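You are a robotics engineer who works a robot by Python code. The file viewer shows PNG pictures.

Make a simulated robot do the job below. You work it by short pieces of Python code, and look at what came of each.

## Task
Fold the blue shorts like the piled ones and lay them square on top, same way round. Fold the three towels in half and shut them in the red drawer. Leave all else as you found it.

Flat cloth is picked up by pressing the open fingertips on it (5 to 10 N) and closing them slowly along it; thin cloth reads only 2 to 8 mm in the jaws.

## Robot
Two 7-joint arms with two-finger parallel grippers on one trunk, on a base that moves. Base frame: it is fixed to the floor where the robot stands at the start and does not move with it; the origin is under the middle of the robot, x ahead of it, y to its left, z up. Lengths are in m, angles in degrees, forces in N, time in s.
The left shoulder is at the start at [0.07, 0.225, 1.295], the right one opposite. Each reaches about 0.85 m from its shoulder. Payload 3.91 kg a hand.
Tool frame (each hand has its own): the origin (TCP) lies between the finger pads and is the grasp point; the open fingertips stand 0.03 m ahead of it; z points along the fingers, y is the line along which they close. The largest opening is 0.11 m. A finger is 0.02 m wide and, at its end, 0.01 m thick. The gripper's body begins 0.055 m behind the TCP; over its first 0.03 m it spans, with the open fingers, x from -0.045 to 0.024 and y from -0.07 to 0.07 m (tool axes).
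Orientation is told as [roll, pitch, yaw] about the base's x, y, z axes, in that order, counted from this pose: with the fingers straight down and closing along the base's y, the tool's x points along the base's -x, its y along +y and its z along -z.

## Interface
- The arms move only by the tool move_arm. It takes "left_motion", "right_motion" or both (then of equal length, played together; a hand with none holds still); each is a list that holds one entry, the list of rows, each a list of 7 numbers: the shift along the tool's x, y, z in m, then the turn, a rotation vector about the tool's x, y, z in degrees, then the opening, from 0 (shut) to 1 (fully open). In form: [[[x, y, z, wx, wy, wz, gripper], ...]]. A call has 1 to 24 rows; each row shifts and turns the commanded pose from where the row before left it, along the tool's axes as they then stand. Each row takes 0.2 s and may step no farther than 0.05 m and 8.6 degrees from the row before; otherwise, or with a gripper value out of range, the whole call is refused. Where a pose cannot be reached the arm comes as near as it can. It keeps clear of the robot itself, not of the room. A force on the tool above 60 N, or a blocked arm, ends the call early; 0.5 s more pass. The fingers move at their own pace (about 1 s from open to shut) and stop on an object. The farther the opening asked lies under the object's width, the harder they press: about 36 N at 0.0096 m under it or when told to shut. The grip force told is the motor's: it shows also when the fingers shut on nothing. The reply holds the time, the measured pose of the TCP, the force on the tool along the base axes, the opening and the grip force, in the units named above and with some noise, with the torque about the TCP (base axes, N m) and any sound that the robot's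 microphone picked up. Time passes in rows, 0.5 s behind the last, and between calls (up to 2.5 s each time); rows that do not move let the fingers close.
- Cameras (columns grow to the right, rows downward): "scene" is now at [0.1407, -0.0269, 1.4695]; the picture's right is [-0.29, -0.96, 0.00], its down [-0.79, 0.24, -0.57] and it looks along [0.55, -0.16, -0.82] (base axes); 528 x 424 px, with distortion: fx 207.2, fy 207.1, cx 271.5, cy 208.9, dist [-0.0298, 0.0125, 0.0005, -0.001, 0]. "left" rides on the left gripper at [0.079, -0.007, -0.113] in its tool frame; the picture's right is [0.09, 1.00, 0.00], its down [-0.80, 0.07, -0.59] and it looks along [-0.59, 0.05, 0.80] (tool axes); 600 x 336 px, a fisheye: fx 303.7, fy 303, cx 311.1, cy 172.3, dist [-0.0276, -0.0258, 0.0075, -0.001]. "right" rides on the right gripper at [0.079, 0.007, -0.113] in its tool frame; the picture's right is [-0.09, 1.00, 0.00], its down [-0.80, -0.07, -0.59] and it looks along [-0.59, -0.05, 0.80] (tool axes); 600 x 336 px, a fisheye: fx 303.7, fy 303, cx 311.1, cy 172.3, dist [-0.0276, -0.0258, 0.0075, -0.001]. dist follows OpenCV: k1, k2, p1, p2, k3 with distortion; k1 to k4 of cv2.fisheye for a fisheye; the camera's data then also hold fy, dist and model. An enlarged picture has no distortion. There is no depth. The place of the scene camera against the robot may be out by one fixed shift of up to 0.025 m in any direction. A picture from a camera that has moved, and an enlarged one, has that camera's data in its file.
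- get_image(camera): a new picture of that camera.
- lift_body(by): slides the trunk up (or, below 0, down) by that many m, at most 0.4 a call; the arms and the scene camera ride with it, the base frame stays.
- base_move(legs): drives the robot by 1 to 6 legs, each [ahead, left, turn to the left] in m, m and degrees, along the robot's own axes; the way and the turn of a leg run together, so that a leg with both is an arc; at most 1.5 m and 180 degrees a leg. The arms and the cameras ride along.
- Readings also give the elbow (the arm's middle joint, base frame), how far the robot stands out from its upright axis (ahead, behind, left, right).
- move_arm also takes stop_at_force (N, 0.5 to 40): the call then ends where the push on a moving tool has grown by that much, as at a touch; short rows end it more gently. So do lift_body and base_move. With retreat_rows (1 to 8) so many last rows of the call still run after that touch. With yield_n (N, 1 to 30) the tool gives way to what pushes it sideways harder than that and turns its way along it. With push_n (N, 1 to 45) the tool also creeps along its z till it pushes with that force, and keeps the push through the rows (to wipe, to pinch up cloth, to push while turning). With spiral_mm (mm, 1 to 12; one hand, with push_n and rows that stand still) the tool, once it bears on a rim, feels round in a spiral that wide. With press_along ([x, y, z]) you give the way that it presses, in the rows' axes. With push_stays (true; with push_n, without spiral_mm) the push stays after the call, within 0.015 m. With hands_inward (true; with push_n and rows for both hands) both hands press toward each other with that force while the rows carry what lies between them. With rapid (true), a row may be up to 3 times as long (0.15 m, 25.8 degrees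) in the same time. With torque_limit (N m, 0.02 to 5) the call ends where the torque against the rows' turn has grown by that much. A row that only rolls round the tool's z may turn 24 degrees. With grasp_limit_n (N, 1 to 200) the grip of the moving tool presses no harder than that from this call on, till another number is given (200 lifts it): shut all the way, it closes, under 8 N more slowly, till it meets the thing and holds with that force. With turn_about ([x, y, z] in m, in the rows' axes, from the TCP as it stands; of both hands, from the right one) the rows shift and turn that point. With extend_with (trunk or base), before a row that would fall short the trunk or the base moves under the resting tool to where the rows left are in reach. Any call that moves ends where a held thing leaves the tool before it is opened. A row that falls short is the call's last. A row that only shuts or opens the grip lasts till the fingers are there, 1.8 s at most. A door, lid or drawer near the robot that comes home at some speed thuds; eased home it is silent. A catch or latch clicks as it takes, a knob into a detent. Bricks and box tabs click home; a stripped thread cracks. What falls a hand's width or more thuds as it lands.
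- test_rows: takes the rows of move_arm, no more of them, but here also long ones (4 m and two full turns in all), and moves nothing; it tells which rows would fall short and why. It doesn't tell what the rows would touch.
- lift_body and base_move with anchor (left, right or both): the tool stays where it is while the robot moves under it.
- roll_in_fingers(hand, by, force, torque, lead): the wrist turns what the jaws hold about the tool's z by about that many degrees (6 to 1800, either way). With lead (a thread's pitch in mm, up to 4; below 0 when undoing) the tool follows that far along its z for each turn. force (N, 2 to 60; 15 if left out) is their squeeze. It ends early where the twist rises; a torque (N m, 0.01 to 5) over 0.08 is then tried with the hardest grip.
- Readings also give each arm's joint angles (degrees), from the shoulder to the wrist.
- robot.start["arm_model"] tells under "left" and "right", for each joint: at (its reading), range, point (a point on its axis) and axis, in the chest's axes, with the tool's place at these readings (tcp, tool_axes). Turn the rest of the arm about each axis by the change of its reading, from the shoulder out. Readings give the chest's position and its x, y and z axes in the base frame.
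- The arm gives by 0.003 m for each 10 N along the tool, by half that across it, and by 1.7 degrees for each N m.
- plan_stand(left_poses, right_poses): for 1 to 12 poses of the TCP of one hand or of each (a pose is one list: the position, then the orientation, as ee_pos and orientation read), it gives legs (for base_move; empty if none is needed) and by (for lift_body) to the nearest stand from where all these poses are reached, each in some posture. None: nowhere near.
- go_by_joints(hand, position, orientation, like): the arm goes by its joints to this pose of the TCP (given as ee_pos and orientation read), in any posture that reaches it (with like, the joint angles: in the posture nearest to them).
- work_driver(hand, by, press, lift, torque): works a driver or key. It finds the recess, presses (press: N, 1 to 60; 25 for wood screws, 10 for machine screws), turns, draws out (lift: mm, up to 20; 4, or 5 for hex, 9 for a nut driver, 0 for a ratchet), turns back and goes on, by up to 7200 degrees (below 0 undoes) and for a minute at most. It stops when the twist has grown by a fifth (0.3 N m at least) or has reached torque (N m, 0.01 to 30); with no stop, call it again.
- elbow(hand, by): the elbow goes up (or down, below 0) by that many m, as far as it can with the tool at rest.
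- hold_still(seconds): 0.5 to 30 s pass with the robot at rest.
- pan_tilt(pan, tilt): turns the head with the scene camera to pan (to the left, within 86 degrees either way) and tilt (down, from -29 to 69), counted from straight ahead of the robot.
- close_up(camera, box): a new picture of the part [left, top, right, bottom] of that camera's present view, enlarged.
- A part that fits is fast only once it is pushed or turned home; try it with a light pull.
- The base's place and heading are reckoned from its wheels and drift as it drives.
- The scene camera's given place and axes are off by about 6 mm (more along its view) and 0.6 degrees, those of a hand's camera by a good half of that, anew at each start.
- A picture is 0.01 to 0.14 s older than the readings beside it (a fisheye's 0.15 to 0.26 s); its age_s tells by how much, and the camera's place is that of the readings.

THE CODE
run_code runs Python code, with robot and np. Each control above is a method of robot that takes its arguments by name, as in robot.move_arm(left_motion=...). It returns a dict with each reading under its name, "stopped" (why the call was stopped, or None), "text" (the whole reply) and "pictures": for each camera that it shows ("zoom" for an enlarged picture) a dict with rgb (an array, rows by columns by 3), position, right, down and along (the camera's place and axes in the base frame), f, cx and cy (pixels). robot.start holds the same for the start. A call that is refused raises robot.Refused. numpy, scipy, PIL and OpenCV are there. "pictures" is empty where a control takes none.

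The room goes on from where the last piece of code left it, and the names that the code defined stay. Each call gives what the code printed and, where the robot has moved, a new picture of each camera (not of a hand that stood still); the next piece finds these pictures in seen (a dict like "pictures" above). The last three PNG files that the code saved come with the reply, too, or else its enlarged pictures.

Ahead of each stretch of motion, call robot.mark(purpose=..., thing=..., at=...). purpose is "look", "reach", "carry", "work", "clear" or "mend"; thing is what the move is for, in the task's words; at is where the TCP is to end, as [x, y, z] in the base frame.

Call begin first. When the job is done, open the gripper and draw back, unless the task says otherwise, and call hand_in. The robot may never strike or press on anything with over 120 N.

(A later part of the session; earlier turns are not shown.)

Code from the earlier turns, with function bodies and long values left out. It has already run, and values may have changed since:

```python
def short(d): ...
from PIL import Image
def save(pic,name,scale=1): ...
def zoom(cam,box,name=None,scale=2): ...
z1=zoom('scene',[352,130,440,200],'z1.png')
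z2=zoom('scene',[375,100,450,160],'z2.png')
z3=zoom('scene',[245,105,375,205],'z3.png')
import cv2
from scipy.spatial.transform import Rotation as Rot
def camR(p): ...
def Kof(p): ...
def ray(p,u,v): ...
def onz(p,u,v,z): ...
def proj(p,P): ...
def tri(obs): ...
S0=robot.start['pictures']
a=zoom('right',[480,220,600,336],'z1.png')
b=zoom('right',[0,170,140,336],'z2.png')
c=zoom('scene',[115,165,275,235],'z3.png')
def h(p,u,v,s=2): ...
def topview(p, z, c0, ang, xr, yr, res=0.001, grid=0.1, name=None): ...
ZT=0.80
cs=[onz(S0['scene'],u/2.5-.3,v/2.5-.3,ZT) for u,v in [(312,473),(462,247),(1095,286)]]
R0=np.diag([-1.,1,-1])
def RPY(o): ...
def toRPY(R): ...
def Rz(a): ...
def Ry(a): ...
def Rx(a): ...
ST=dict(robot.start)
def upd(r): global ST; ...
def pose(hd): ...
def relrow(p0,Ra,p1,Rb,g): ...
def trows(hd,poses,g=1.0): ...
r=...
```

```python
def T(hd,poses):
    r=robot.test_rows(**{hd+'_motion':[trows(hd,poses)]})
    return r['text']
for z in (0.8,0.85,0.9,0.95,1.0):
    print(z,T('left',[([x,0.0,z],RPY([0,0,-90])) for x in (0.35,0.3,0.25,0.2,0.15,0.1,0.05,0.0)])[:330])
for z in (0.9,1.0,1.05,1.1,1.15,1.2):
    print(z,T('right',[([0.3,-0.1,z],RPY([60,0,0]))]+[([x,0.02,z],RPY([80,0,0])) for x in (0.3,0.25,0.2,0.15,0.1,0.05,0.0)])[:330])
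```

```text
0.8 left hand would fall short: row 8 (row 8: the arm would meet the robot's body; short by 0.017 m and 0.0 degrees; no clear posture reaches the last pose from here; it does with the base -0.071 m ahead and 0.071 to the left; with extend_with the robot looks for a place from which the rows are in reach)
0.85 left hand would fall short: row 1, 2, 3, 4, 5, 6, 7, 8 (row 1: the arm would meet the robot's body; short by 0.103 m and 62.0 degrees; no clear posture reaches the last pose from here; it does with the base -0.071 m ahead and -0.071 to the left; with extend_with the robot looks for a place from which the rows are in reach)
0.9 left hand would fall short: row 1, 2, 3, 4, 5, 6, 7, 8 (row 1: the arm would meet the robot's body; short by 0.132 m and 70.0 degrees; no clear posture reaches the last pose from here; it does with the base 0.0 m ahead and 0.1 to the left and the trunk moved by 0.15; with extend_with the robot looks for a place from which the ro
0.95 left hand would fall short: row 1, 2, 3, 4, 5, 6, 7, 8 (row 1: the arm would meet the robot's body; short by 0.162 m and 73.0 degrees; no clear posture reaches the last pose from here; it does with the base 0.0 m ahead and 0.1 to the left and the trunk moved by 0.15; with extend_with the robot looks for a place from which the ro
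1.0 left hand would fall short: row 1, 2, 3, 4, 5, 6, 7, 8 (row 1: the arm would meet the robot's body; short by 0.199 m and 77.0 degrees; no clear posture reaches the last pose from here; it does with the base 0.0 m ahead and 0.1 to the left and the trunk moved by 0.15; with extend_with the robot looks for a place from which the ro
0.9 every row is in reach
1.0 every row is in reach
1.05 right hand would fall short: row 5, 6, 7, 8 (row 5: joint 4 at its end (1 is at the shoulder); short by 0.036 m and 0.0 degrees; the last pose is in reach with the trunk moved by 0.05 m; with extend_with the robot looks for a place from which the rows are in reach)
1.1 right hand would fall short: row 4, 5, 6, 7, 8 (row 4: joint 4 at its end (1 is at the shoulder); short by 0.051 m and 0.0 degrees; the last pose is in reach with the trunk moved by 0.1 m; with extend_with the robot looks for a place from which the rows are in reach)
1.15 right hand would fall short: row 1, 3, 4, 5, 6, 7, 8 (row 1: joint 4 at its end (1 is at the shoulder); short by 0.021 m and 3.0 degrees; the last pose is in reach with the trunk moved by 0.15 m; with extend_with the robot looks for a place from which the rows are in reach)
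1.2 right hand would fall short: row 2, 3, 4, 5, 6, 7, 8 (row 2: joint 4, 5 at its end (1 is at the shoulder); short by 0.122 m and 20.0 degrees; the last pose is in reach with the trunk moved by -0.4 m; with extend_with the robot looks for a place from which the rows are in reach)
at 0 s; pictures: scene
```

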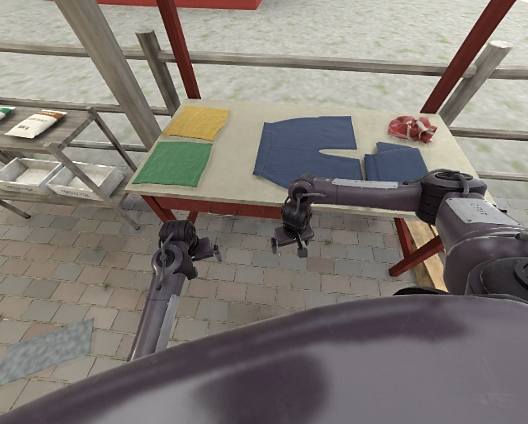

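```python
from scipy.interpolate import PchipInterpolator, CubicSpline
GRIP={'left':1.0,'right':1.0}
def brief(r):
    ks=['clock','stopped','robot x, y, heading','chest position']
    print({k:r.get(k) for k in ks})
    for hd in('left','right'):
        if hd+'_ee_pos' in r:
            print(hd,'T',toT(r[hd+'_ee_pos']),'rpyT',np.round(toRPY(Rz(-TA)@RPY(r[hd+'_orientation'])),1),'F',r[hd+'_contact_force'],'w',r[hd+'_gripper_width'],r[hd+'_gripper_force'],'q',r[hd+'_joint angles'],'elb',toT(r[hd+'_elbow']))
    known=('clock','left_','right_','trunk','robot x','stands','chest','head')
    for l in r['text'].split('\n'):
        if not l.startswith(known) or 'mean' in l: print('>>',l)
TA=-22.8
def toT(p): return Rz(-TA)@np.array(p,float)
def toB(p): return Rz(TA)@np.array(p,float)
def OT(roll=0,pitch=0,yaw=0): return Rz(TA)@RPY([roll,pitch,yaw])
def plan(ways,v=0.04,w=7.5,n=None,ease=True,start=None):
    # ways: {hand:[(pos,R,g),...]} equal lengths; smooth path through all
    hs=list(ways); m=len(ways[hs[0]])
    W={}
    for hd in hs:
        p,R=(start[hd] if start and hd in start else pose(hd)); W[hd]=[(p,R,GRIP[hd])]+[(np.array(a,float),b,c) for a,b,c in ways[hd]]
    ts=[0]
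    for i in range(m):
        d=max(max(np.linalg.norm(W[hd][i+1][0]-W[hd][i][0])/v,np.degrees(Rot.from_matrix(W[hd][i][1].T@W[hd][i+1][1]).magnitude())/w) for hd in hs)
        ts.append(ts[-1]+max(d,0.3))
    ts=np.array(ts)
    def at(hd,t):
        P=PchipInterpolator(ts,np.array([x[0] for x in W[hd]]))(t)
        i=min(np.searchsorted(ts,t,side='right')-1,m-1); f=(t-ts[i])/(ts[i+1]-ts[i])
        Ra,Rb=W[hd][i][1],W[hd][i+1][1]
        R=Ra@Rot.from_rotvec(Rot.from_matrix(Ra.T@Rb).as_rotvec()*f).as_matrix()
        return P,R,float(np.clip(W[hd][i][2]*(1-f)+W[hd][i+1][2]*f,0,1))
    N=n or int(np.ceil(ts[-1]))+(2 if ease and ts[-1]>1.5 else 0)
    while True:
        wt=np.ones(N)
        if ease and N>=4: wt[0]=0.45;wt[-1]=0.3;wt[1]=0.85;wt[-2]=0.7
        tt=np.minimum(np.cumsum(wt)/wt.sum()*ts[-1],ts[-1])
        out={};ok=True;pts={}
        for hd in hs:
            p,R=W[hd][0][:2];rows=[];pts[hd]=[]
            for t in tt:
                q,Q,g=at(hd,t);row=relrow(p,R,q,Q,g);rows.append(row);p,R=q,Q;pts[hd].append(q)
                if np.linalg.norm(row[:3])>0.0495 or np.linalg.norm(row[3:6])>8.5: ok=False
            out[hd]=rows
        if ok: return out
        N+=1
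def test(rows):
    N=len(next(iter(rows.values())))
    if N>24:
        # merge pairs for the test
        def merge(rs):
            o=[]
            for i in range(0,len(rs),2):
                if i+1==len(rs): o.append(rs[i]);break
                Ra=Rot.from_rotvec(np.radians(rs[i][3:6]));Rb=Rot.from_rotvec(np.radians(rs[i+1][3:6]))
                o.append([float(x) for x in list(np.array(rs[i][:3])+Ra.apply(rs[i+1][:3]))+list(np.degrees((Ra*Rb).as_rotvec()))+[rs[i+1][6]]])
            return o
        return test({k:merge(x) for k,x in rows.items()})
    return robot.test_rows(**{hd+'_motion':[x] for hd,x in rows.items()})['text']
def run(rows,quiet=False,**kw):
    N=len(next(iter(rows.values()))); k=int(np.ceil(N/24)); sz=int(np.ceil(N/k))
    for i in range(0,N,sz):
        r=upd(robot.move_arm(**{hd+'_motion':[x[i:i+sz]] for hd,x in rows.items()},**kw))
        for hd,x in rows.items(): GRIP[hd]=x[i:i+sz][-1][6]
        if r['stopped']: break
    if not quiet: brief(r)
    return r
def go(ways,purpose,thing,v=0.04,w=7.5,n=None,check=True,**kw):
    rows=plan(ways,v,w,n)
    if check:
        t=test(rows)
        if 'fall short' in t: print('NOT MOVED:',t); return None
    hd=list(ways)[-1]
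    robot.mark(purpose=purpose,thing=thing,at=[float(x) for x in ways[hd][-1][0]])
    return run(rows,**kw)
r=go({'left':[([0.42,0.20,0.92],RPY([0,-30,0]),0.5)],'right':[([0.42,-0.22,0.92],RPY([0,-30,0]),0.5)]},'reach','blue shorts')
```

```text
{'clock': 2.5, 'stopped': None, 'robot x, y, heading': [-0.0009, -0.0031, 0.3], 'chest position': [0.0031, -0.001, 1.2947]}
left T [0.309  0.347  0.9209] rpyT [  0.  -29.8  22.9] F [-3.0, 1.5, 0.5] w 0.0551 0.0 q [-22.2, 9.0, -7.9, 128.3, 3.1, -75.6, 9.0] elb [-0.1264  0.2387  1.013 ]
right T [ 0.4714 -0.0396  0.9204] rpyT [  0.  -30.   22.7] F [1.0, -0.4, -0.4] w 0.0554 0.0 q [53.1, 67.7, -82.1, 126.5, -49.8, -48.8, 128.2] elb [ 0.355  -0.3877  1.218 ]
>> left joints allow a turn about the tool's z of: [300.0, -110.0]
>> right joints allow a turn about the tool's z of: [50.0, -320.0]
at 2 s; pictures: scene, right, left
```

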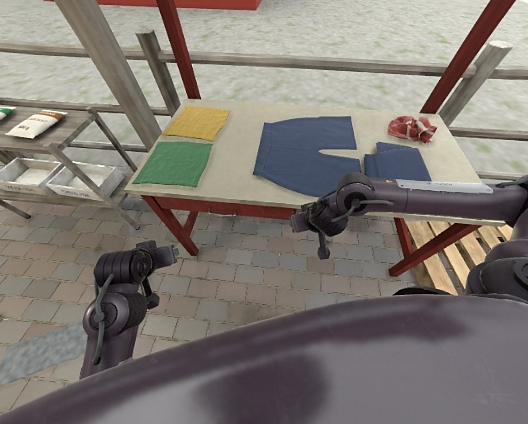

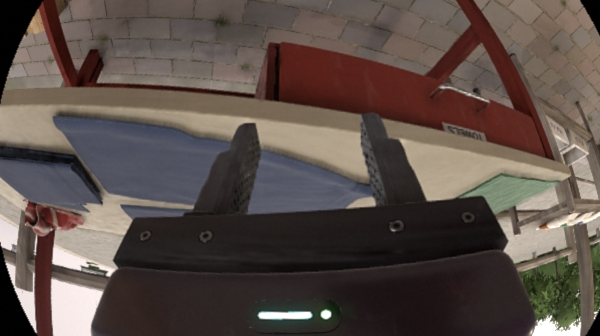

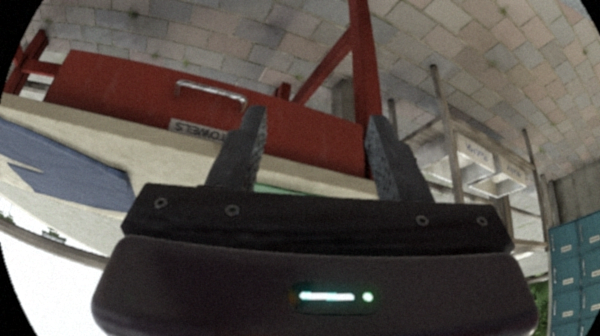

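```python
P1=dict(seen)
hL=zoom('left',[150,50,290,160],'z1.png',1.5)
hR=zoom('right',[400,60,590,220],'z2.png',1.5)
robot.mark(purpose='reach',thing='blue shorts',at=list(ST['right_ee_pos']))
r=upd(robot.elbow(hand='right',by=-0.2));brief(r)
```

```text
{'clock': 5.2, 'stopped': None, 'robot x, y, heading': [-0.0009, -0.0031, 0.3], 'chest position': [0.0025, -0.0005, 1.2949]}
left T [0.3089 0.3474 0.9203] rpyT [  0.  -29.8  22.9] F [-2.1, 1.2, 0.8] w 0.0551 0.0 q [-22.1, 8.9, -7.9, 128.1, 3.1, -75.5, 8.9] elb [-0.1264  0.2387  1.013 ]
right T [ 0.4711 -0.0397  0.9208] rpyT [ -0.1 -29.9  22.8] F [-0.9, -0.2, 1.7] w 0.0554 0.1 q [-14.5, 22.7, 0.7, 125.8, -57.5, -70.5, 71.7] elb [ 0.1506 -0.3066  1.022 ]
at 5 s; pictures: scene, z1.png, z2.png
```

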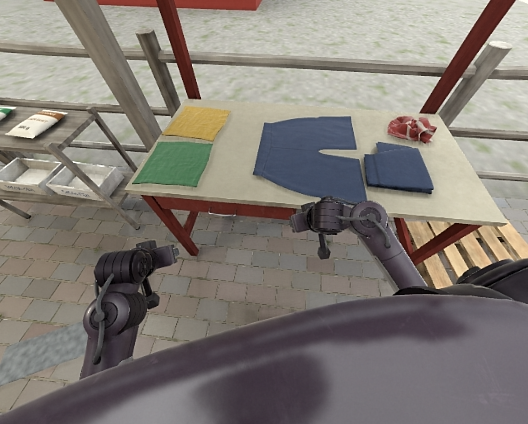

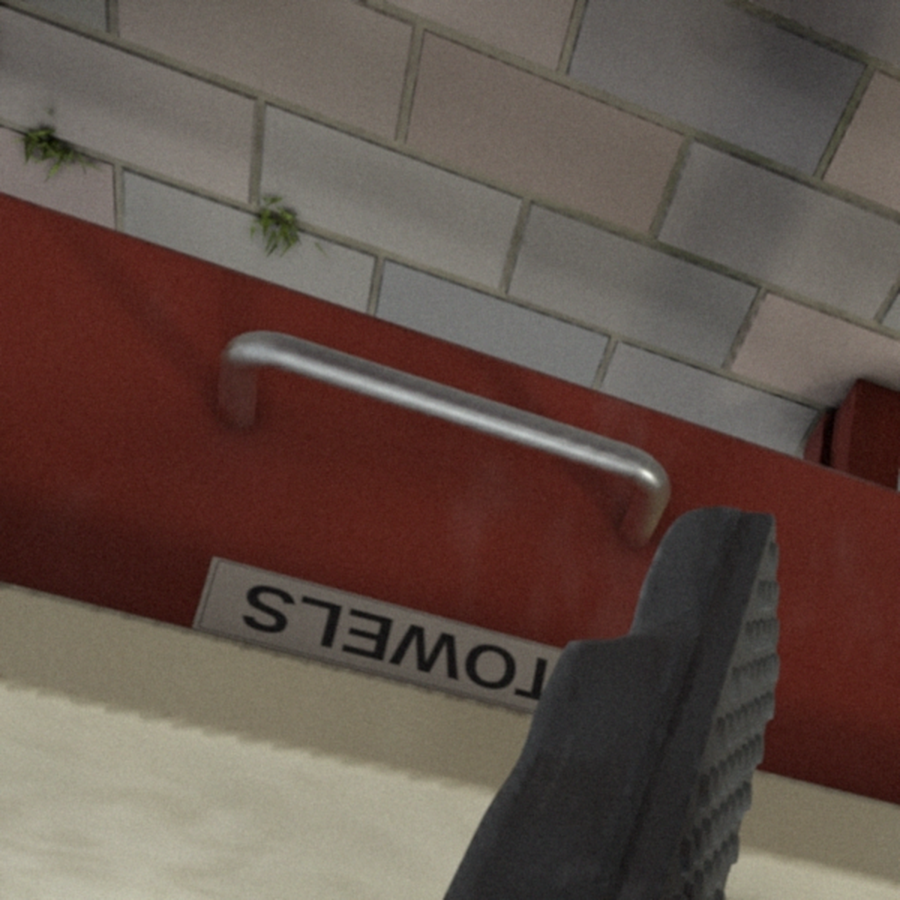

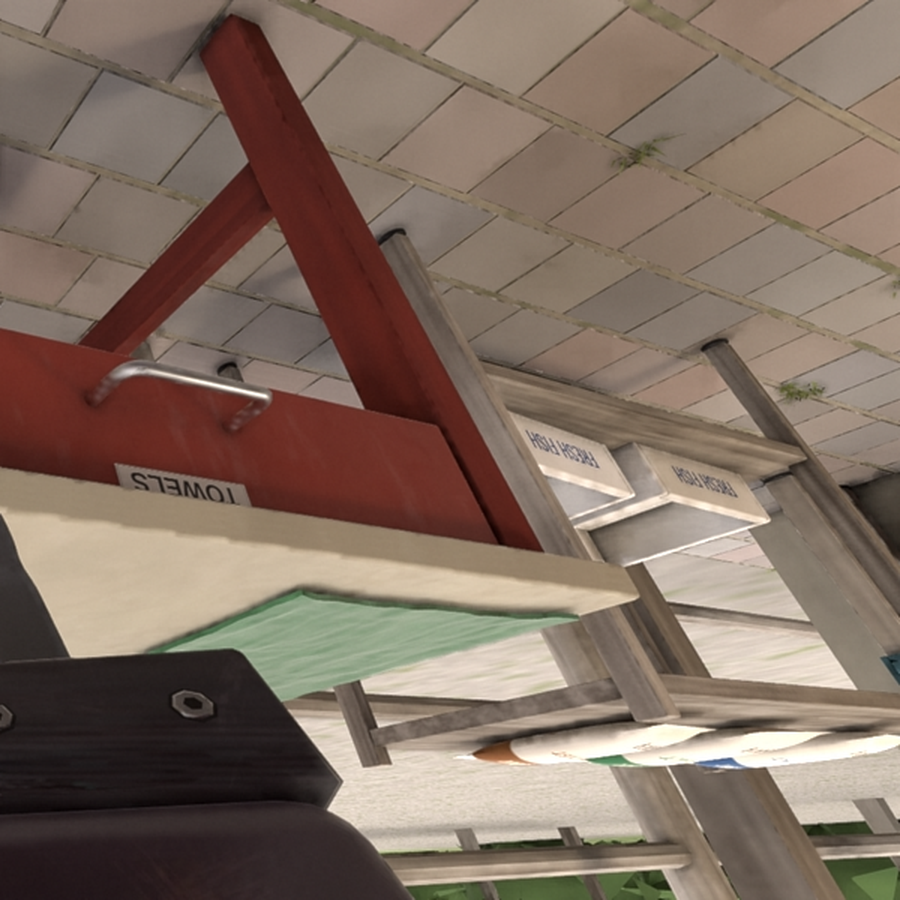

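```python
print('handle R base',[toT(x) if i==0 else x for i,x in enumerate(tri([h(hL,240,418,1.5),h(hR,94,398,1.5)]))])
print('handle L base',[toT(x) if i==0 else x for i,x in enumerate(tri([h(hL,637,535,1.5),h(hR,232,424,1.5)]))])
print('handle R corner',[toT(x) if i==0 else x for i,x in enumerate(tri([h(hL,245,350,1.5),h(hR,127,370,1.5)]))])
print('handle L corner',[toT(x) if i==0 else x for i,x in enumerate(tri([h(hL,648,475,1.5),h(hR,264,397,1.5)]))])
print('label',[toT(x) if i==0 else x for i,x in enumerate(tri([h(hL,214,557,1.5),h(hR,115,464,1.5)]))])
pile0=zoom('scene',[355,132,443,202],'z1.png',2)
pileR=zoom('right',[0,110,130,230],'z2.png',2)
sh0=zoom('scene',[245,108,378,212],'z3.png',2)
```

```text
handle R base [array([0.6456, 0.249 , 0.6786]), [0.002177176942640309, 0.0021771769426403896]]
handle L base [array([0.6416, 0.369 , 0.6795]), [0.0024025881582560803, 0.0024025881582559537]]
handle R corner [array([0.6146, 0.2488, 0.6787]), [0.003569815760680615, 0.003569815760680399]]
handle L corner [array([0.6114, 0.3642, 0.6785]), [0.0033072954562534352, 0.003307295456253488]]
label [array([0.6464, 0.2531, 0.7286]), [0.003911657338177526, 0.003911657338177593]]
at 5 s; pictures: z1.png, z2.png, z3.png
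```

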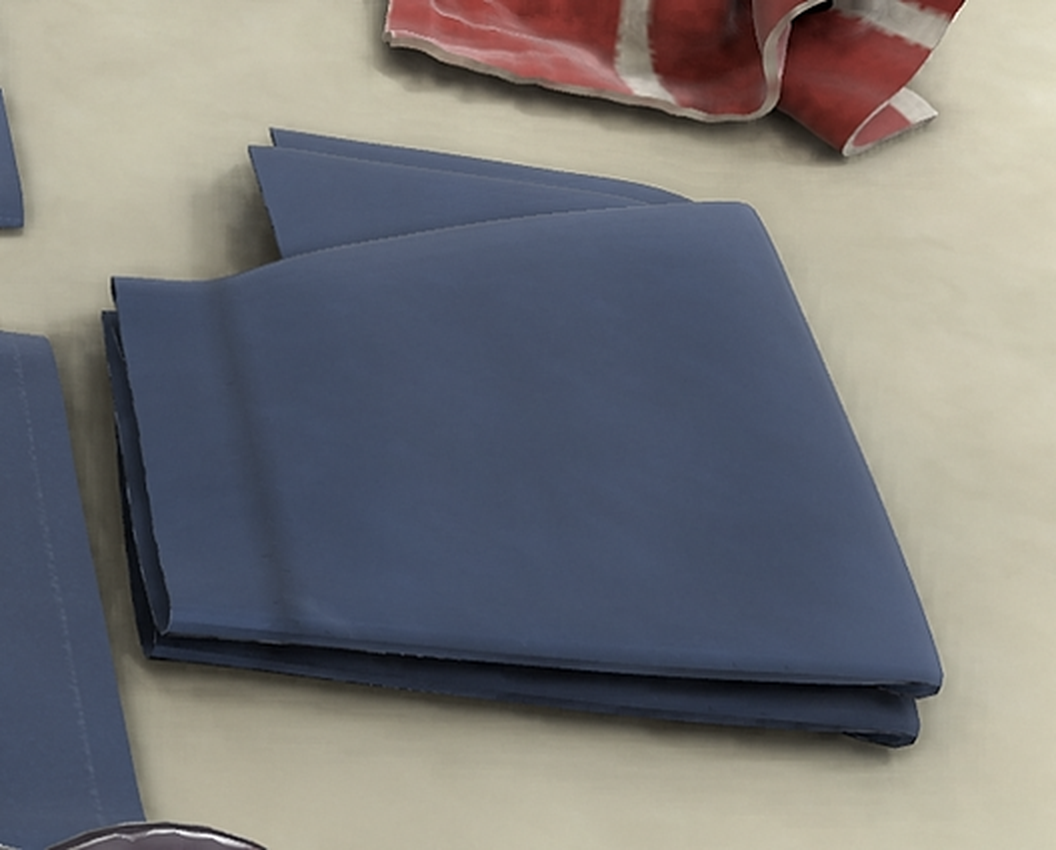

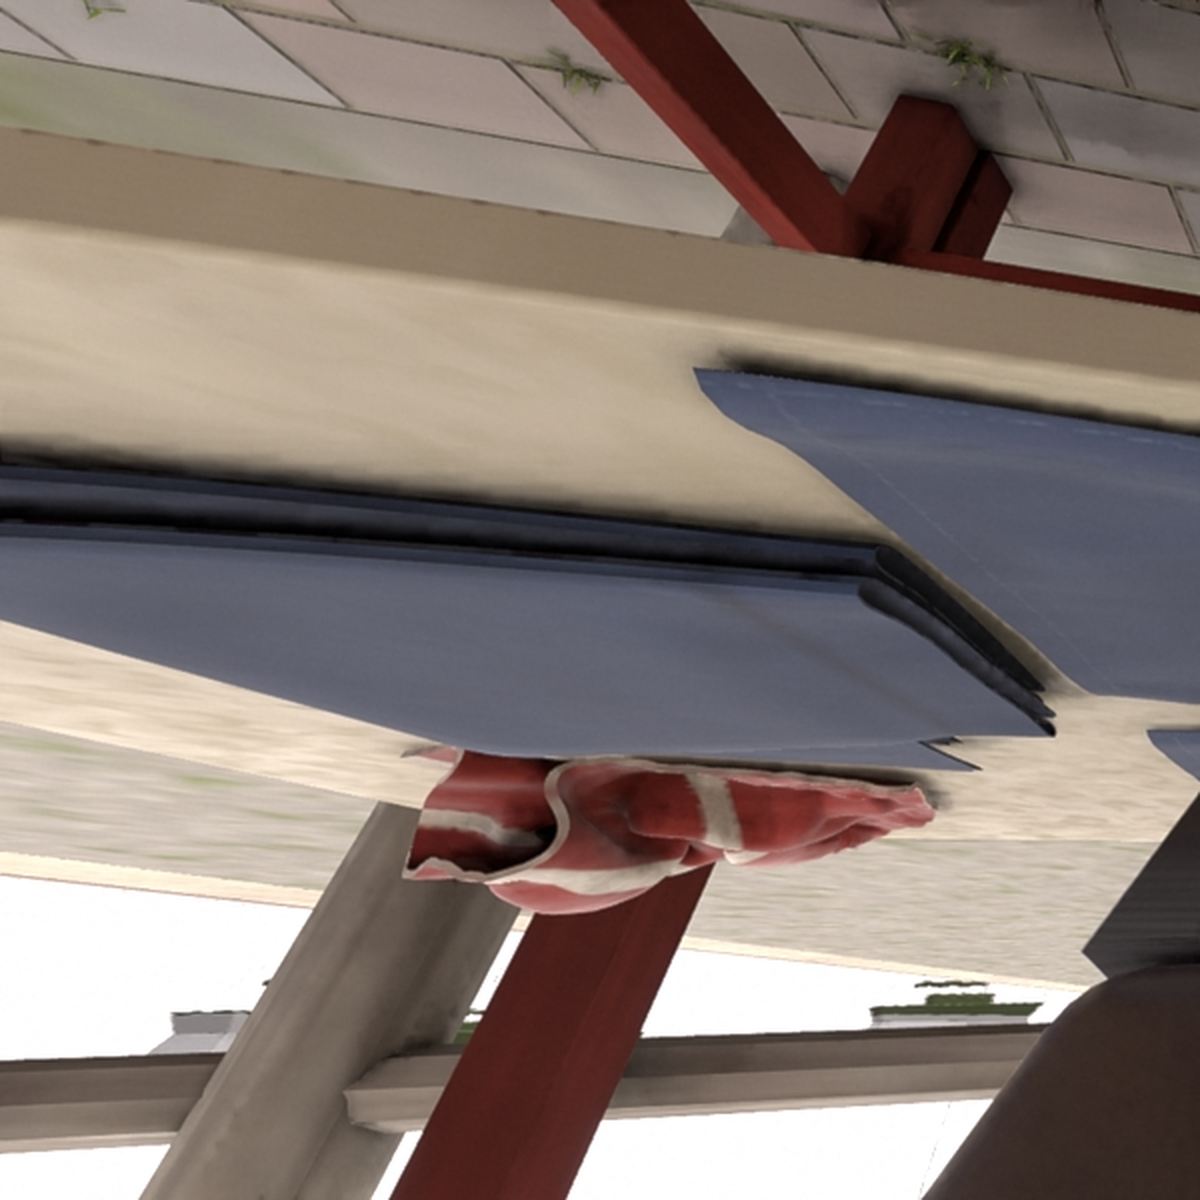

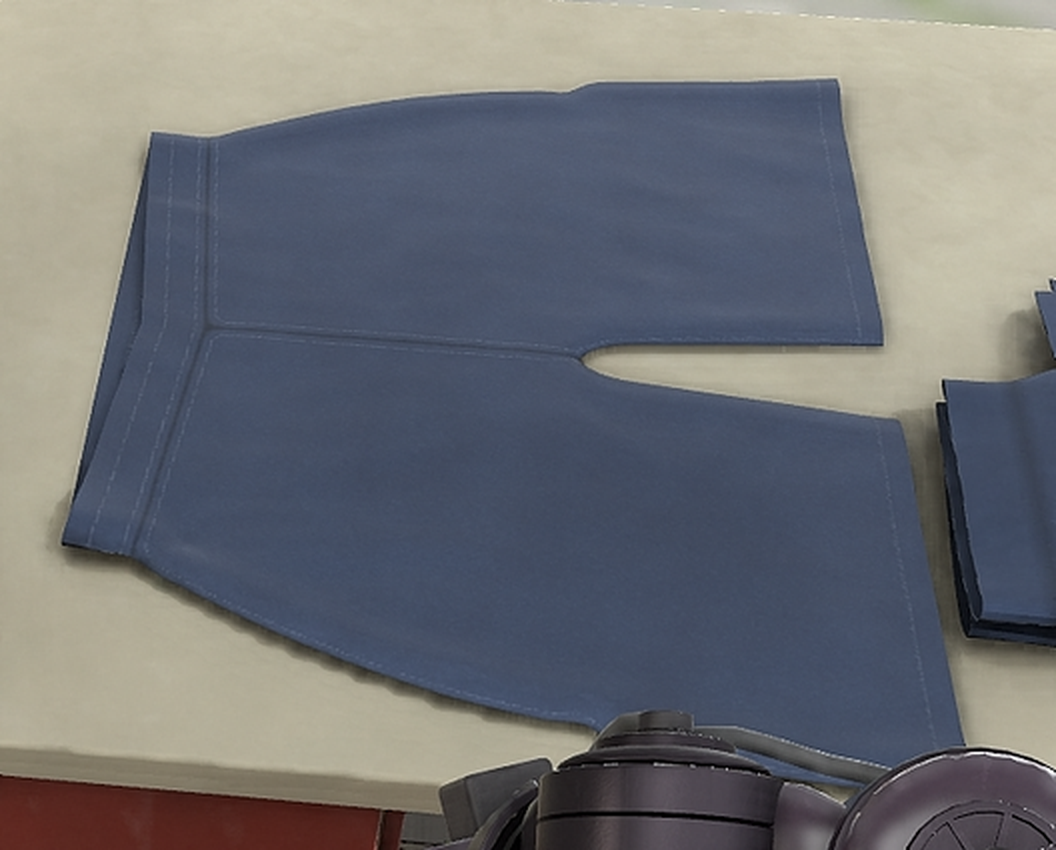

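```python
def triT(*obs):
    X,e=tri(list(obs)); return toT(X),np.round(e,4)
def onT(o,z): return toT(onz(*o,z))
print('top waist near',triT(h(pile0,168,622),h(pileR,860,592)))
print('top waist far',triT(h(pile0,112,277),h(pileR,1054,735)))
print('low waist near',triT(h(pile0,150,650),h(pileR,877,555)))
print('leg a',triT(h(pile0,249,146),h(pileR,980,770)),triT(h(pile0,271,128),h(pileR,980,770)))
print('leg b',triT(h(pile0,249,146),h(pileR,958,741)),triT(h(pile0,271,128),h(pileR,958,741)))
print('red',triT(h(pile0,386,38),h(pileR,922,790)))
print('hem near inner',triT(h(sh0,901,421),h(pileR,1090,694)))
print('hem far inner',triT(h(sh0,883,345),h(pileR,1148,731)))
print('hem near outer',triT(h(b,238,213),h(pileR,695,368)))
for nme,uv in dict(wn=(168,622),wf=(112,277),ff=(752,205),fn=(942,685),leg=(249,146)).items(): print(nme,onT(h(pile0,*uv),0.822))
for nme,uv in dict(wn=(62,545),wf=(151,133),wc=(208,327),cr=(580,358),hfo=(837,79),hfi=(883,345),hni=(901,421),notch=(592,725),notchf=(578,92)).items(): print(nme,onT(h(sh0,*uv),0.804))
```

```text
top waist near (array([ 0.761 , -0.3199,  0.8189]), array([0.0015, 0.0015]))
top waist far (array([ 0.9491, -0.3265,  0.8193]), array([0.0002, 0.0002]))
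low waist near (array([ 0.7612, -0.3195,  0.8033]), array([0.0016, 0.0016]))
leg a (array([ 1.0422, -0.3971,  0.818 ]), array([0.0003, 0.0003])) (array([ 1.0638, -0.4098,  0.8128]), array([0.0029, 0.0029]))
leg b (array([ 1.073 , -0.4196,  0.7934]), array([0.0069, 0.0069])) (array([ 1.0976, -0.4341,  0.7867]), array([0.0045, 0.0045]))
red (array([ 1.1391, -0.4738,  0.81  ]), array([0.0041, 0.0041]))
hem near inner (array([ 0.9314, -0.3073,  0.8006]), array([0.0016, 0.0016]))
hem far inner (array([ 1.0029, -0.3033,  0.8   ]), array([0.0009, 0.0009]))
hem near outer (array([ 0.6388, -0.3042,  0.8045]), array([0.0013, 0.0013]))
wn [ 0.7589 -0.317   0.822 ]
wf [ 0.9459 -0.3248  0.822 ]
ff [ 1.0194 -0.5946  0.822 ]
fn [ 0.7575 -0.583   0.822 ]
leg [ 1.0365 -0.3948  0.822 ]
wn [0.7731 0.1806 0.804 ]
wf [1.1747 0.1811 0.804 ]
wc [0.97   0.1188 0.804 ]
cr [ 0.9651 -0.1138  0.804 ]
hfo [ 1.2948 -0.3071  0.804 ]
hfi [ 0.9975 -0.3023  0.804 ]
hni [ 0.9278 -0.304   0.804 ]
notch [ 0.6752 -0.1132  0.804 ]
notchf [ 1.258  -0.1192  0.804 ]
at 5 s; pictures: none, as the robot has not moved
```

```python
for x in (0.05,0.2):
  for z in (0.65,0.55,0.45,0.35,0.25):
    r=robot.plan_stand(right_poses=[[x,-0.02,z,0,0,0]])
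    print(x,z,r['text'][:200])
```

```text
0.05 0.65 legs: []
by: 0.0
0.05 0.55 legs: []
by: -0.1
0.05 0.45 legs: []
by: -0.2
0.05 0.35 legs: []
by: -0.3
0.05 0.25 legs: [[-0.15, 0.225, 0.0]]
by: -0.4
0.2 0.65 legs: []
by: 0.0
0.2 0.55 legs: []
by: -0.1
0.2 0.45 legs: []
by: -0.2
0.2 0.35 legs: []
by: -0.3
0.2 0.25 legs: [[-0.075, 0.15, 0.0]]
by: -0.4
at 5 s; pictures: scene
```

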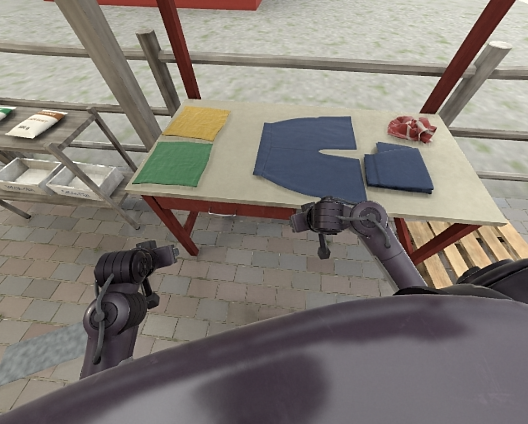

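```python
def baseT():
    x,y,hd=ST['robot x, y, heading']; return toT([x,y,0])[:2],hd-TA
def leg_to(X,Y,H=0.0,twist=True):
    x,y,hd=ST['robot x, y, heading']; t=toB([X,Y,0]); d=(Rz(-hd)@(t-np.array([x,y,0])))[:2]; th=np.radians(H+TA-hd)
    if twist and abs(th)>1e-4:
        V=np.array([[np.sin(th),-(1-np.cos(th))],[1-np.cos(th),np.sin(th)]])/th; d=np.linalg.solve(V,d)
    return [float(d[0]),float(d[1]),float(np.degrees(th))]
lg=leg_to(0.27,-0.06); print(lg)
robot.mark(purpose='reach',thing='blue shorts',at=[float(x) for x in toB([0.69,-0.28,0.92])])
r=upd(robot.base_move(legs=[lg]));brief(r);print(baseT())
```

```text
[0.25451743449528075, -0.11037524711051822, -23.1]
{'clock': 7.7, 'stopped': None, 'robot x, y, heading': [0.226, -0.1561, -23.0], 'chest position': [0.2296, -0.1607, 1.2949]}
left T [0.691  0.1415 0.9199] rpyT [  0.  -29.8   0.1] F [-3.5, 1.5, 0.4] w 0.0551 0.1 q [-22.1, 8.9, -7.9, 128.1, 3.1, -75.5, 8.9] elb [0.2478 0.2105 1.013 ]
right T [ 0.6905 -0.278   0.9206] rpyT [ -0.  -29.9  -0.1] F [1.4, -0.2, 0.4] w 0.0554 0.0 q [-14.4, 22.8, 0.6, 125.8, -57.4, -70.4, 71.9] elb [ 0.2906 -0.3996  1.022 ]
(array([ 0.2688, -0.0563]), -0.1999999999999993)
at 8 s; pictures: scene, right, left
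```

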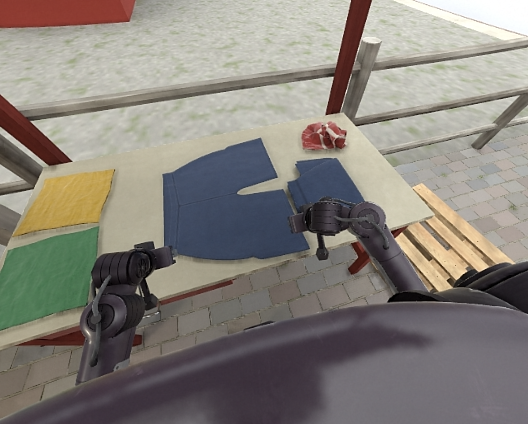

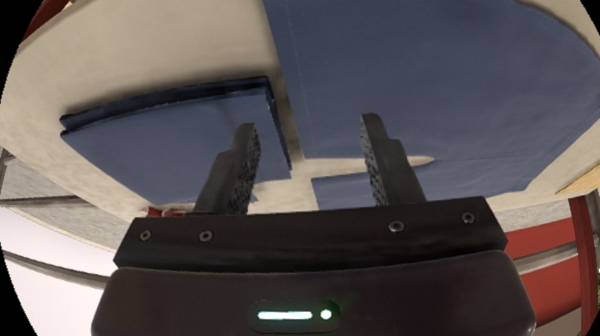

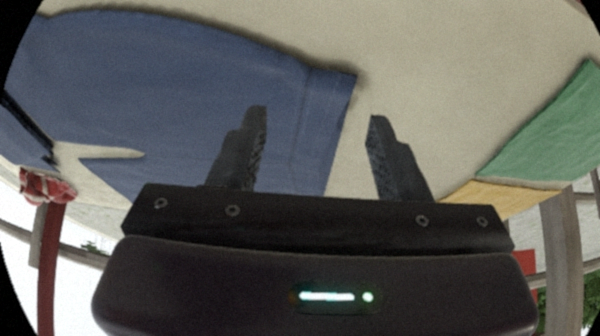

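```python
P2=dict(seen)
def tv(p,z,xr,yr,name,res=0.0008,grid=0.1): return topview(p,z,(0,0),TA,xr,yr,res,grid,name)
sh1=zoom('scene',[150,125,320,270],'z1.png',2)
pr1=zoom('right',[50,40,330,215],'z2.png',2)
a1=tv(P2['scene'],0.802,(0.58,1.4),(-0.85,0.75),None,res=0.0012)
a2=tv(P2['left'],0.802,(0.58,1.1),(-0.85,0.75),None,res=0.0012)
a3=tv(P2['right'],0.802,(0.58,1.1),(-0.85,0.75),None,res=0.0012)
Image.fromarray(np.vstack([a1,a2,a3])).save('top.png')
print(onT((P2['left'],357,75),0.804))
```

```text
[0.7531 0.1801 0.804 ]
at 8 s; pictures: z1.png, z2.png, top.png
```

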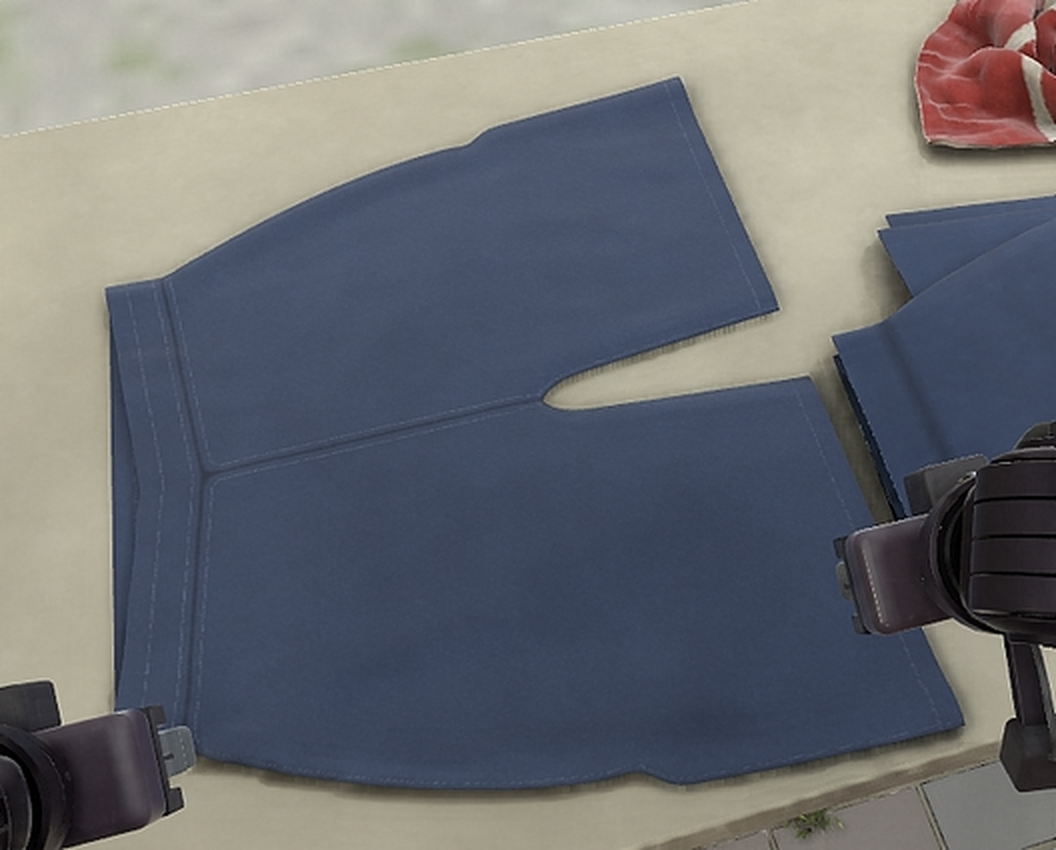

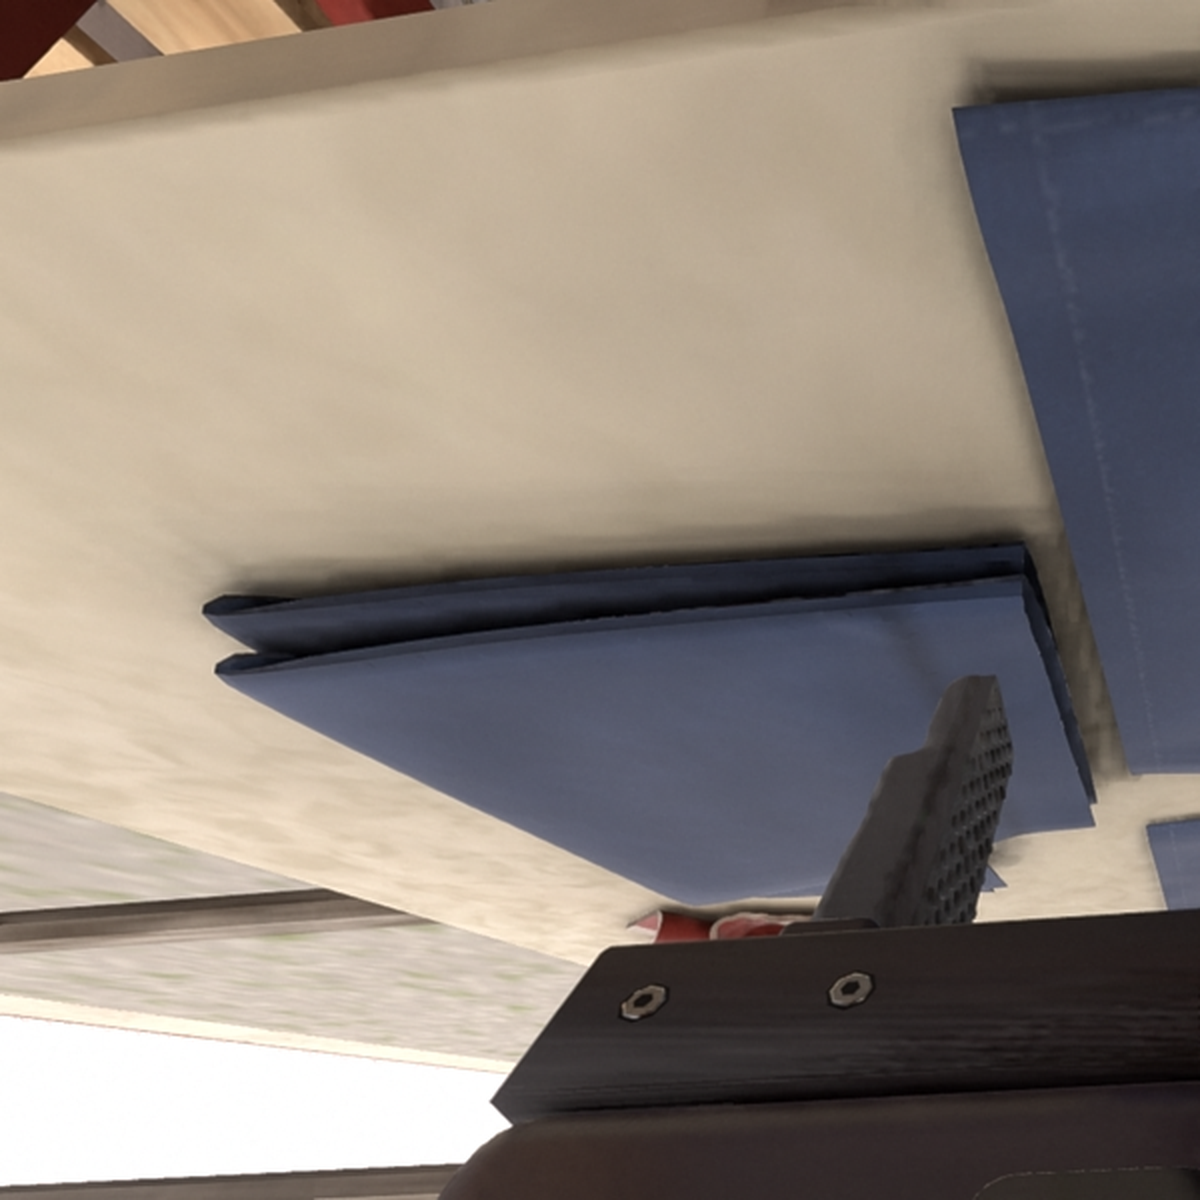

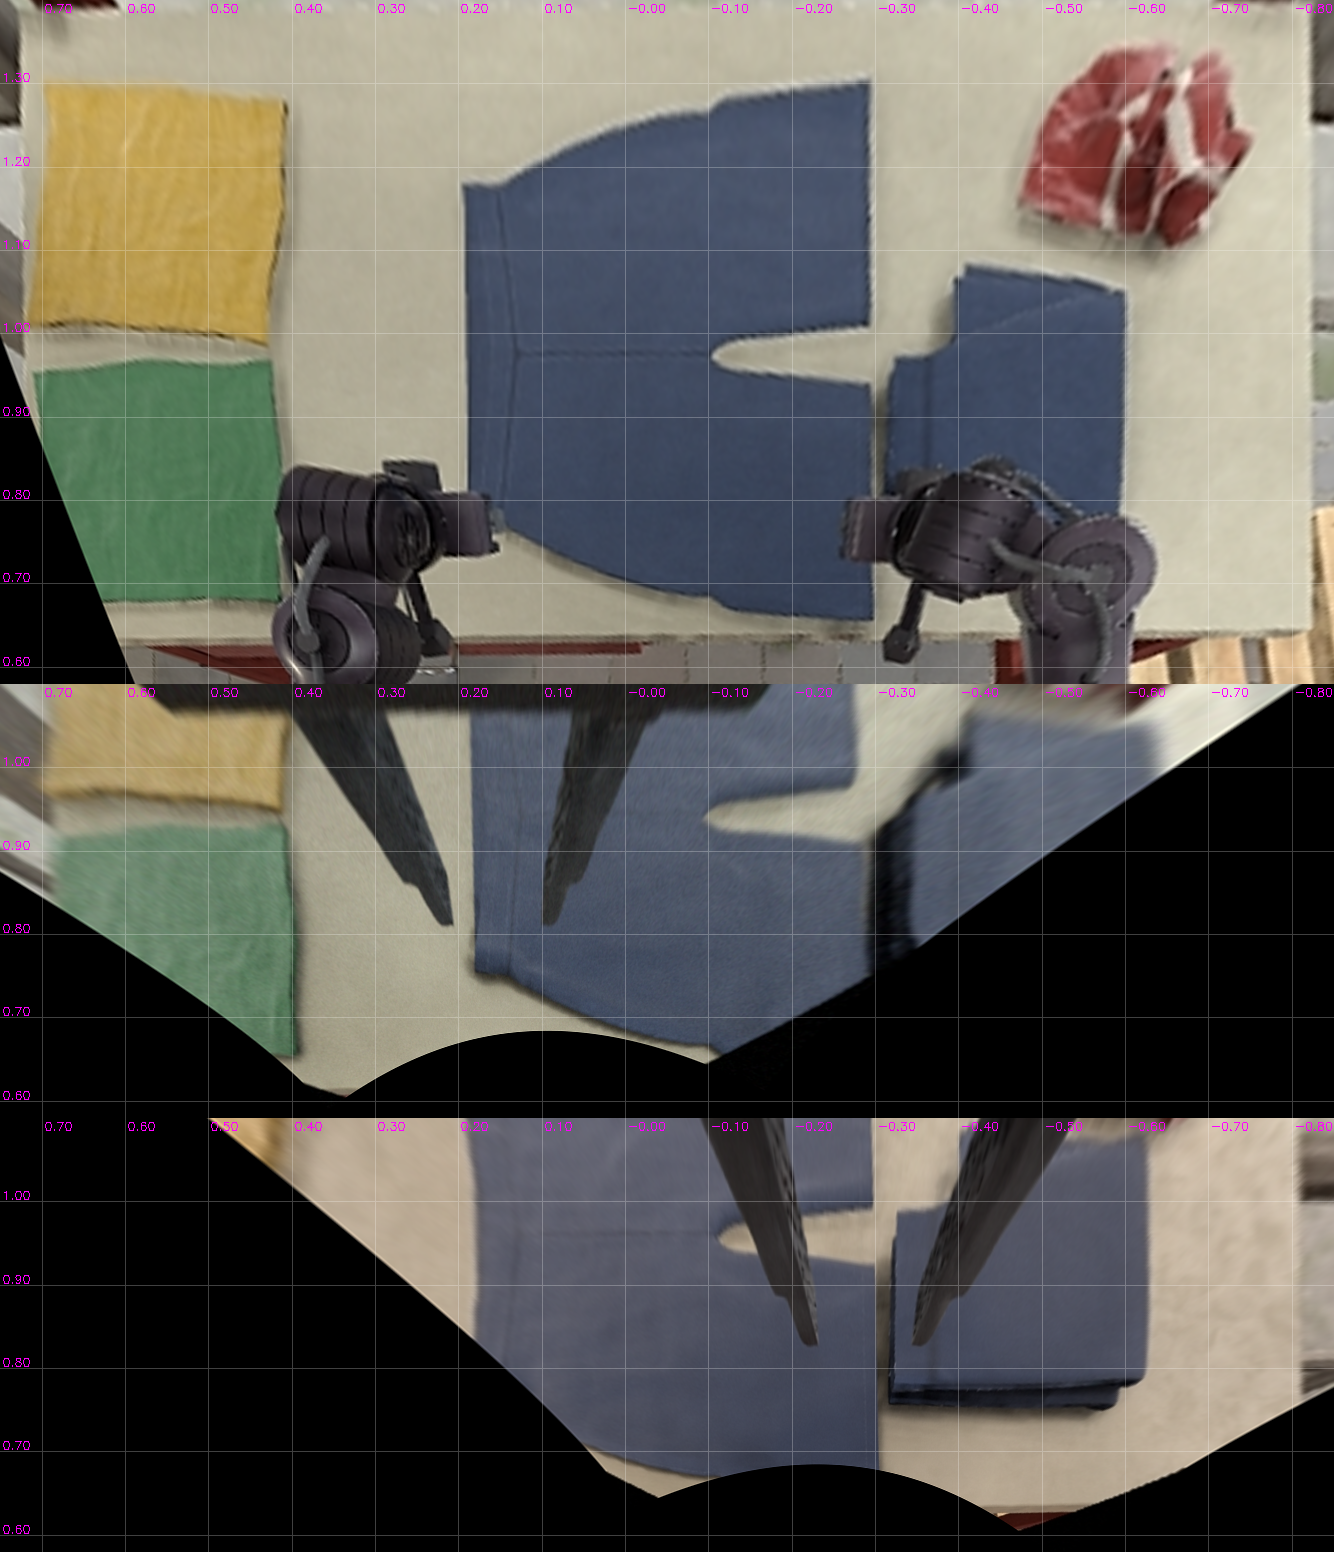

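```python
print('hem corner',onT(h(pr1,953,107),0.803),onT(h(sh1,964,725),0.803))
def tcp_for(tip,R):
    # tip: T-frame point of the lowest fingertip edge (middle between the fingers)
    zt=R[:,2]; xt=R[:,0]
    off=0.03*zt+(0.006*np.sign(-xt[2])*xt if abs(xt[2])>0.1 else 0)
    return toB(tip)-off
def tipT(hd):
    p,R=pose(hd); return toT(p+(toB([0,0,0])-tcp_for([0,0,0],R)))
robot.mark(purpose='reach',thing='blue shorts',at=[float(x) for x in tcp_for([0.66,-0.263,0.812],OT(0,-30,0))])
r=upd(robot.lift_body(by=-0.06))
Rp=OT(0,-30,0)
r=go({'left':[(tcp_for([0.755,0.14,0.828],Rp),Rp,0.5),(tcp_for([0.773,0.14,0.813],Rp),Rp,0.5)],
      'right':[(tcp_for([0.668,-0.266,0.828],Rp),Rp,0.5),(tcp_for([0.66,-0.263,0.813],Rp),Rp,0.5)]},'reach','blue shorts',v=0.02)
print(tipT('left'),tipT('right'))
```

```text
hem corner [ 0.6456 -0.3043  0.803 ] [ 0.6538 -0.2965  0.803 ]
{'clock': 10.6, 'stopped': None, 'robot x, y, heading': [0.2261, -0.1562, -23.0], 'chest position': [0.2291, -0.1605, 1.2351]}
left T [0.7634 0.1397 0.8414] rpyT [  0.  -29.8  -0. ] F [-1.8, 1.7, 0.8] w 0.0551 0.1 q [-8.4, 4.9, -7.0, 113.5, 1.9, -74.8, 6.8] elb [0.3173 0.1898 0.937 ]
right T [ 0.6508 -0.2642  0.8416] rpyT [ -0.1 -30.   -0.1] F [-0.1, -0.1, 1.9] w 0.0554 0.0 q [-21.5, 39.8, -11.6, 130.5, -34.7, -66.1, 71.6] elb [ 0.2733 -0.472   1.011 ]
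>> left joints allow a turn about the tool's z of: [290.0, -80.0]
>> right joints allow a turn about the tool's z of: [170.0, -300.0]
[0.7731 0.1397 0.8124] [ 0.6607 -0.2643  0.8126]
at 11 s; pictures: scene, right, left
```

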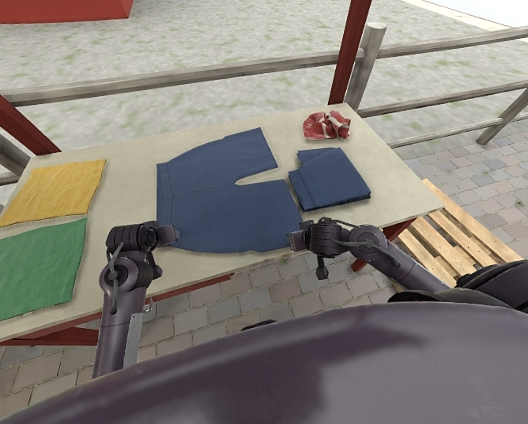

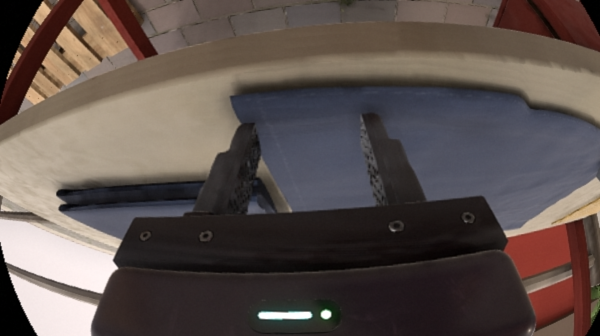

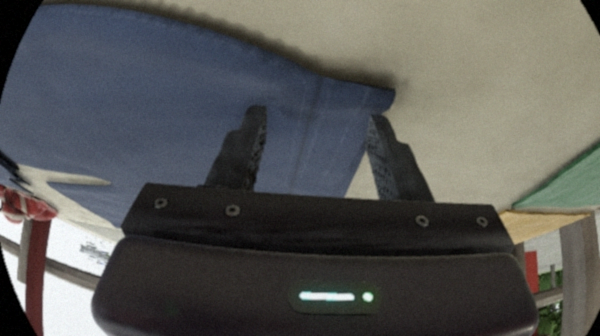

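```python
def tooldir(hd,vT):
    return [float(x) for x in pose(hd)[1].T@toB(vT)]
rows={}
for hd,s in(('left',-1),('right',1)):
    d=tooldir(hd,[0.0,s*0.004,0]); rows[hd]=[d+[0,0,0,0.5]]+[[0,0,0,0,0,0,0.5]]*6
robot.mark(purpose='reach',thing='blue shorts',at=[float(x) for x in tcp_for([0.66,-0.26,0.80],Rp)])
r=run(rows,push_n=8,press_along=tooldir('right',[0,0,-1]))
print(tipT('left'),tipT('right'))
```

```text
{'clock': 12.3, 'stopped': None, 'robot x, y, heading': [0.2261, -0.1562, -22.9], 'chest position': [0.2281, -0.1598, 1.2353]}
left T [0.7631 0.1359 0.8334] rpyT [  0.2 -30.1  -0. ] F [-1.0, 1.5, 6.4] w 0.0551 0.5 q [-8.5, 6.0, -8.5, 112.3, 3.0, -73.2, 7.5] elb [0.3162 0.1948 0.937 ]
right T [ 0.6504 -0.2595  0.8331] rpyT [ -0.1 -30.2  -0.1] F [0.9, -0.7, 6.6] w 0.0554 0.1 q [-20.0, 43.1, -16.7, 129.3, -28.0, -65.3, 70.3] elb [ 0.2828 -0.4843  1.019 ]
>> left_mean force: [-0.98, 1.67, 3.44]
>> right_mean force: [0.3, -1.2, 2.3]
>> left joints allow a turn about the tool's z of: [290.0, -70.0]
>> right joints allow a turn about the tool's z of: [160.0, -290.0]
[0.7729 0.136  0.8044] [ 0.6603 -0.2596  0.8042]
at 12 s; pictures: scene, right, left
```

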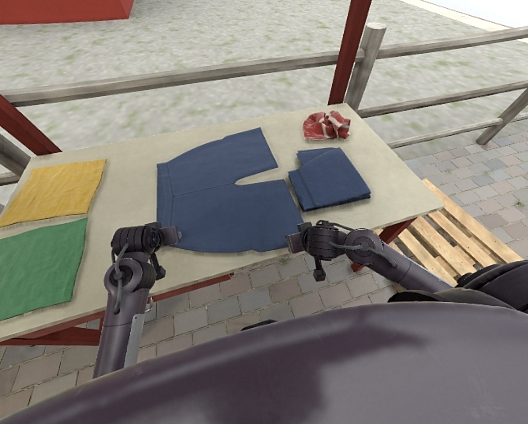

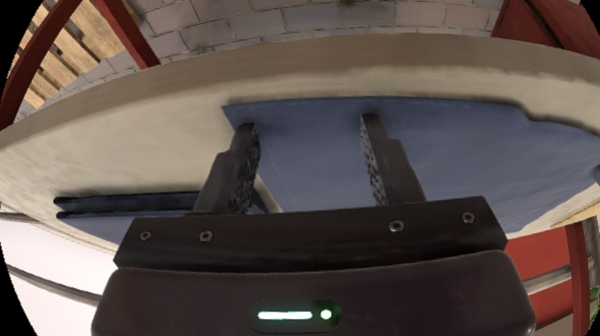

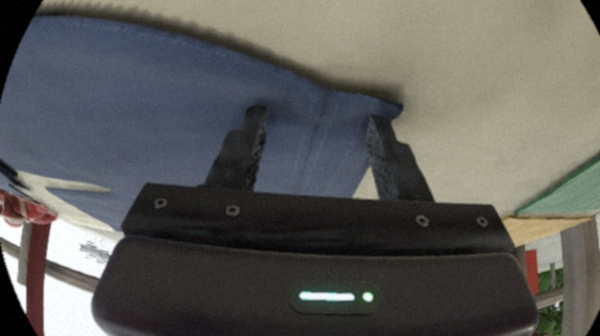

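```python
def pinch_rows(hd,g0,shiftT,n=8,lead=1):
    d=np.array(tooldir(hd,shiftT))/n
    rows=[[0,0,0,0,0,0,g0]]*lead
    for i in range(n+1):
        g=max(0.0,g0*(1-(i+1)/n))
        rows.append(([0,0,0] if i==0 else [float(x) for x in d])+[0,0,0,g])
    return rows+[[0,0,0,0,0,0,0.0]]*2
robot.mark(purpose='work',thing='blue shorts',at=[float(x) for x in pose('right')[0]+toB([0,0.022,0])])
r=run({'left':pinch_rows('left',0.5,[0,-0.022,0]),'right':pinch_rows('right',0.5,[0,0.022,0])},push_n=8,press_along=tooldir('right',[0,0,-1]))
print(tipT('left'),tipT('right'))
```

```text
{'clock': 15.5, 'stopped': None, 'robot x, y, heading': [0.2261, -0.1562, -23.0], 'chest position': [0.2277, -0.1596, 1.2352]}
left T [0.7628 0.1153 0.8332] rpyT [  0.2 -30.6   0.1] F [0.2, 2.4, 7.3] w 0.0105 32.4 q [-7.3, 9.1, -14.6, 111.8, 7.3, -73.0, 10.2] elb [0.3221 0.2092 0.938 ]
right T [ 0.6504 -0.2385  0.833 ] rpyT [ -0.2 -30.5   0.1] F [-1.7, -1.5, 8.0] w 0.0043 36.3 q [-15.5, 44.0, -24.5, 129.1, -21.8, -68.0, 68.7] elb [ 0.2984 -0.4853  1.017 ]
>> left_mean force: [0.18, 2.73, 7.18]
>> right_mean force: [-1.41, -1.94, 7.85]
>> left joints allow a turn about the tool's z of: [330.0, -80.0]
>> right joints allow a turn about the tool's z of: [170.0, -330.0]
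[0.7729 0.1154 0.8043] [ 0.6605 -0.2386  0.8041]
at 16 s; pictures: scene, right, left
```

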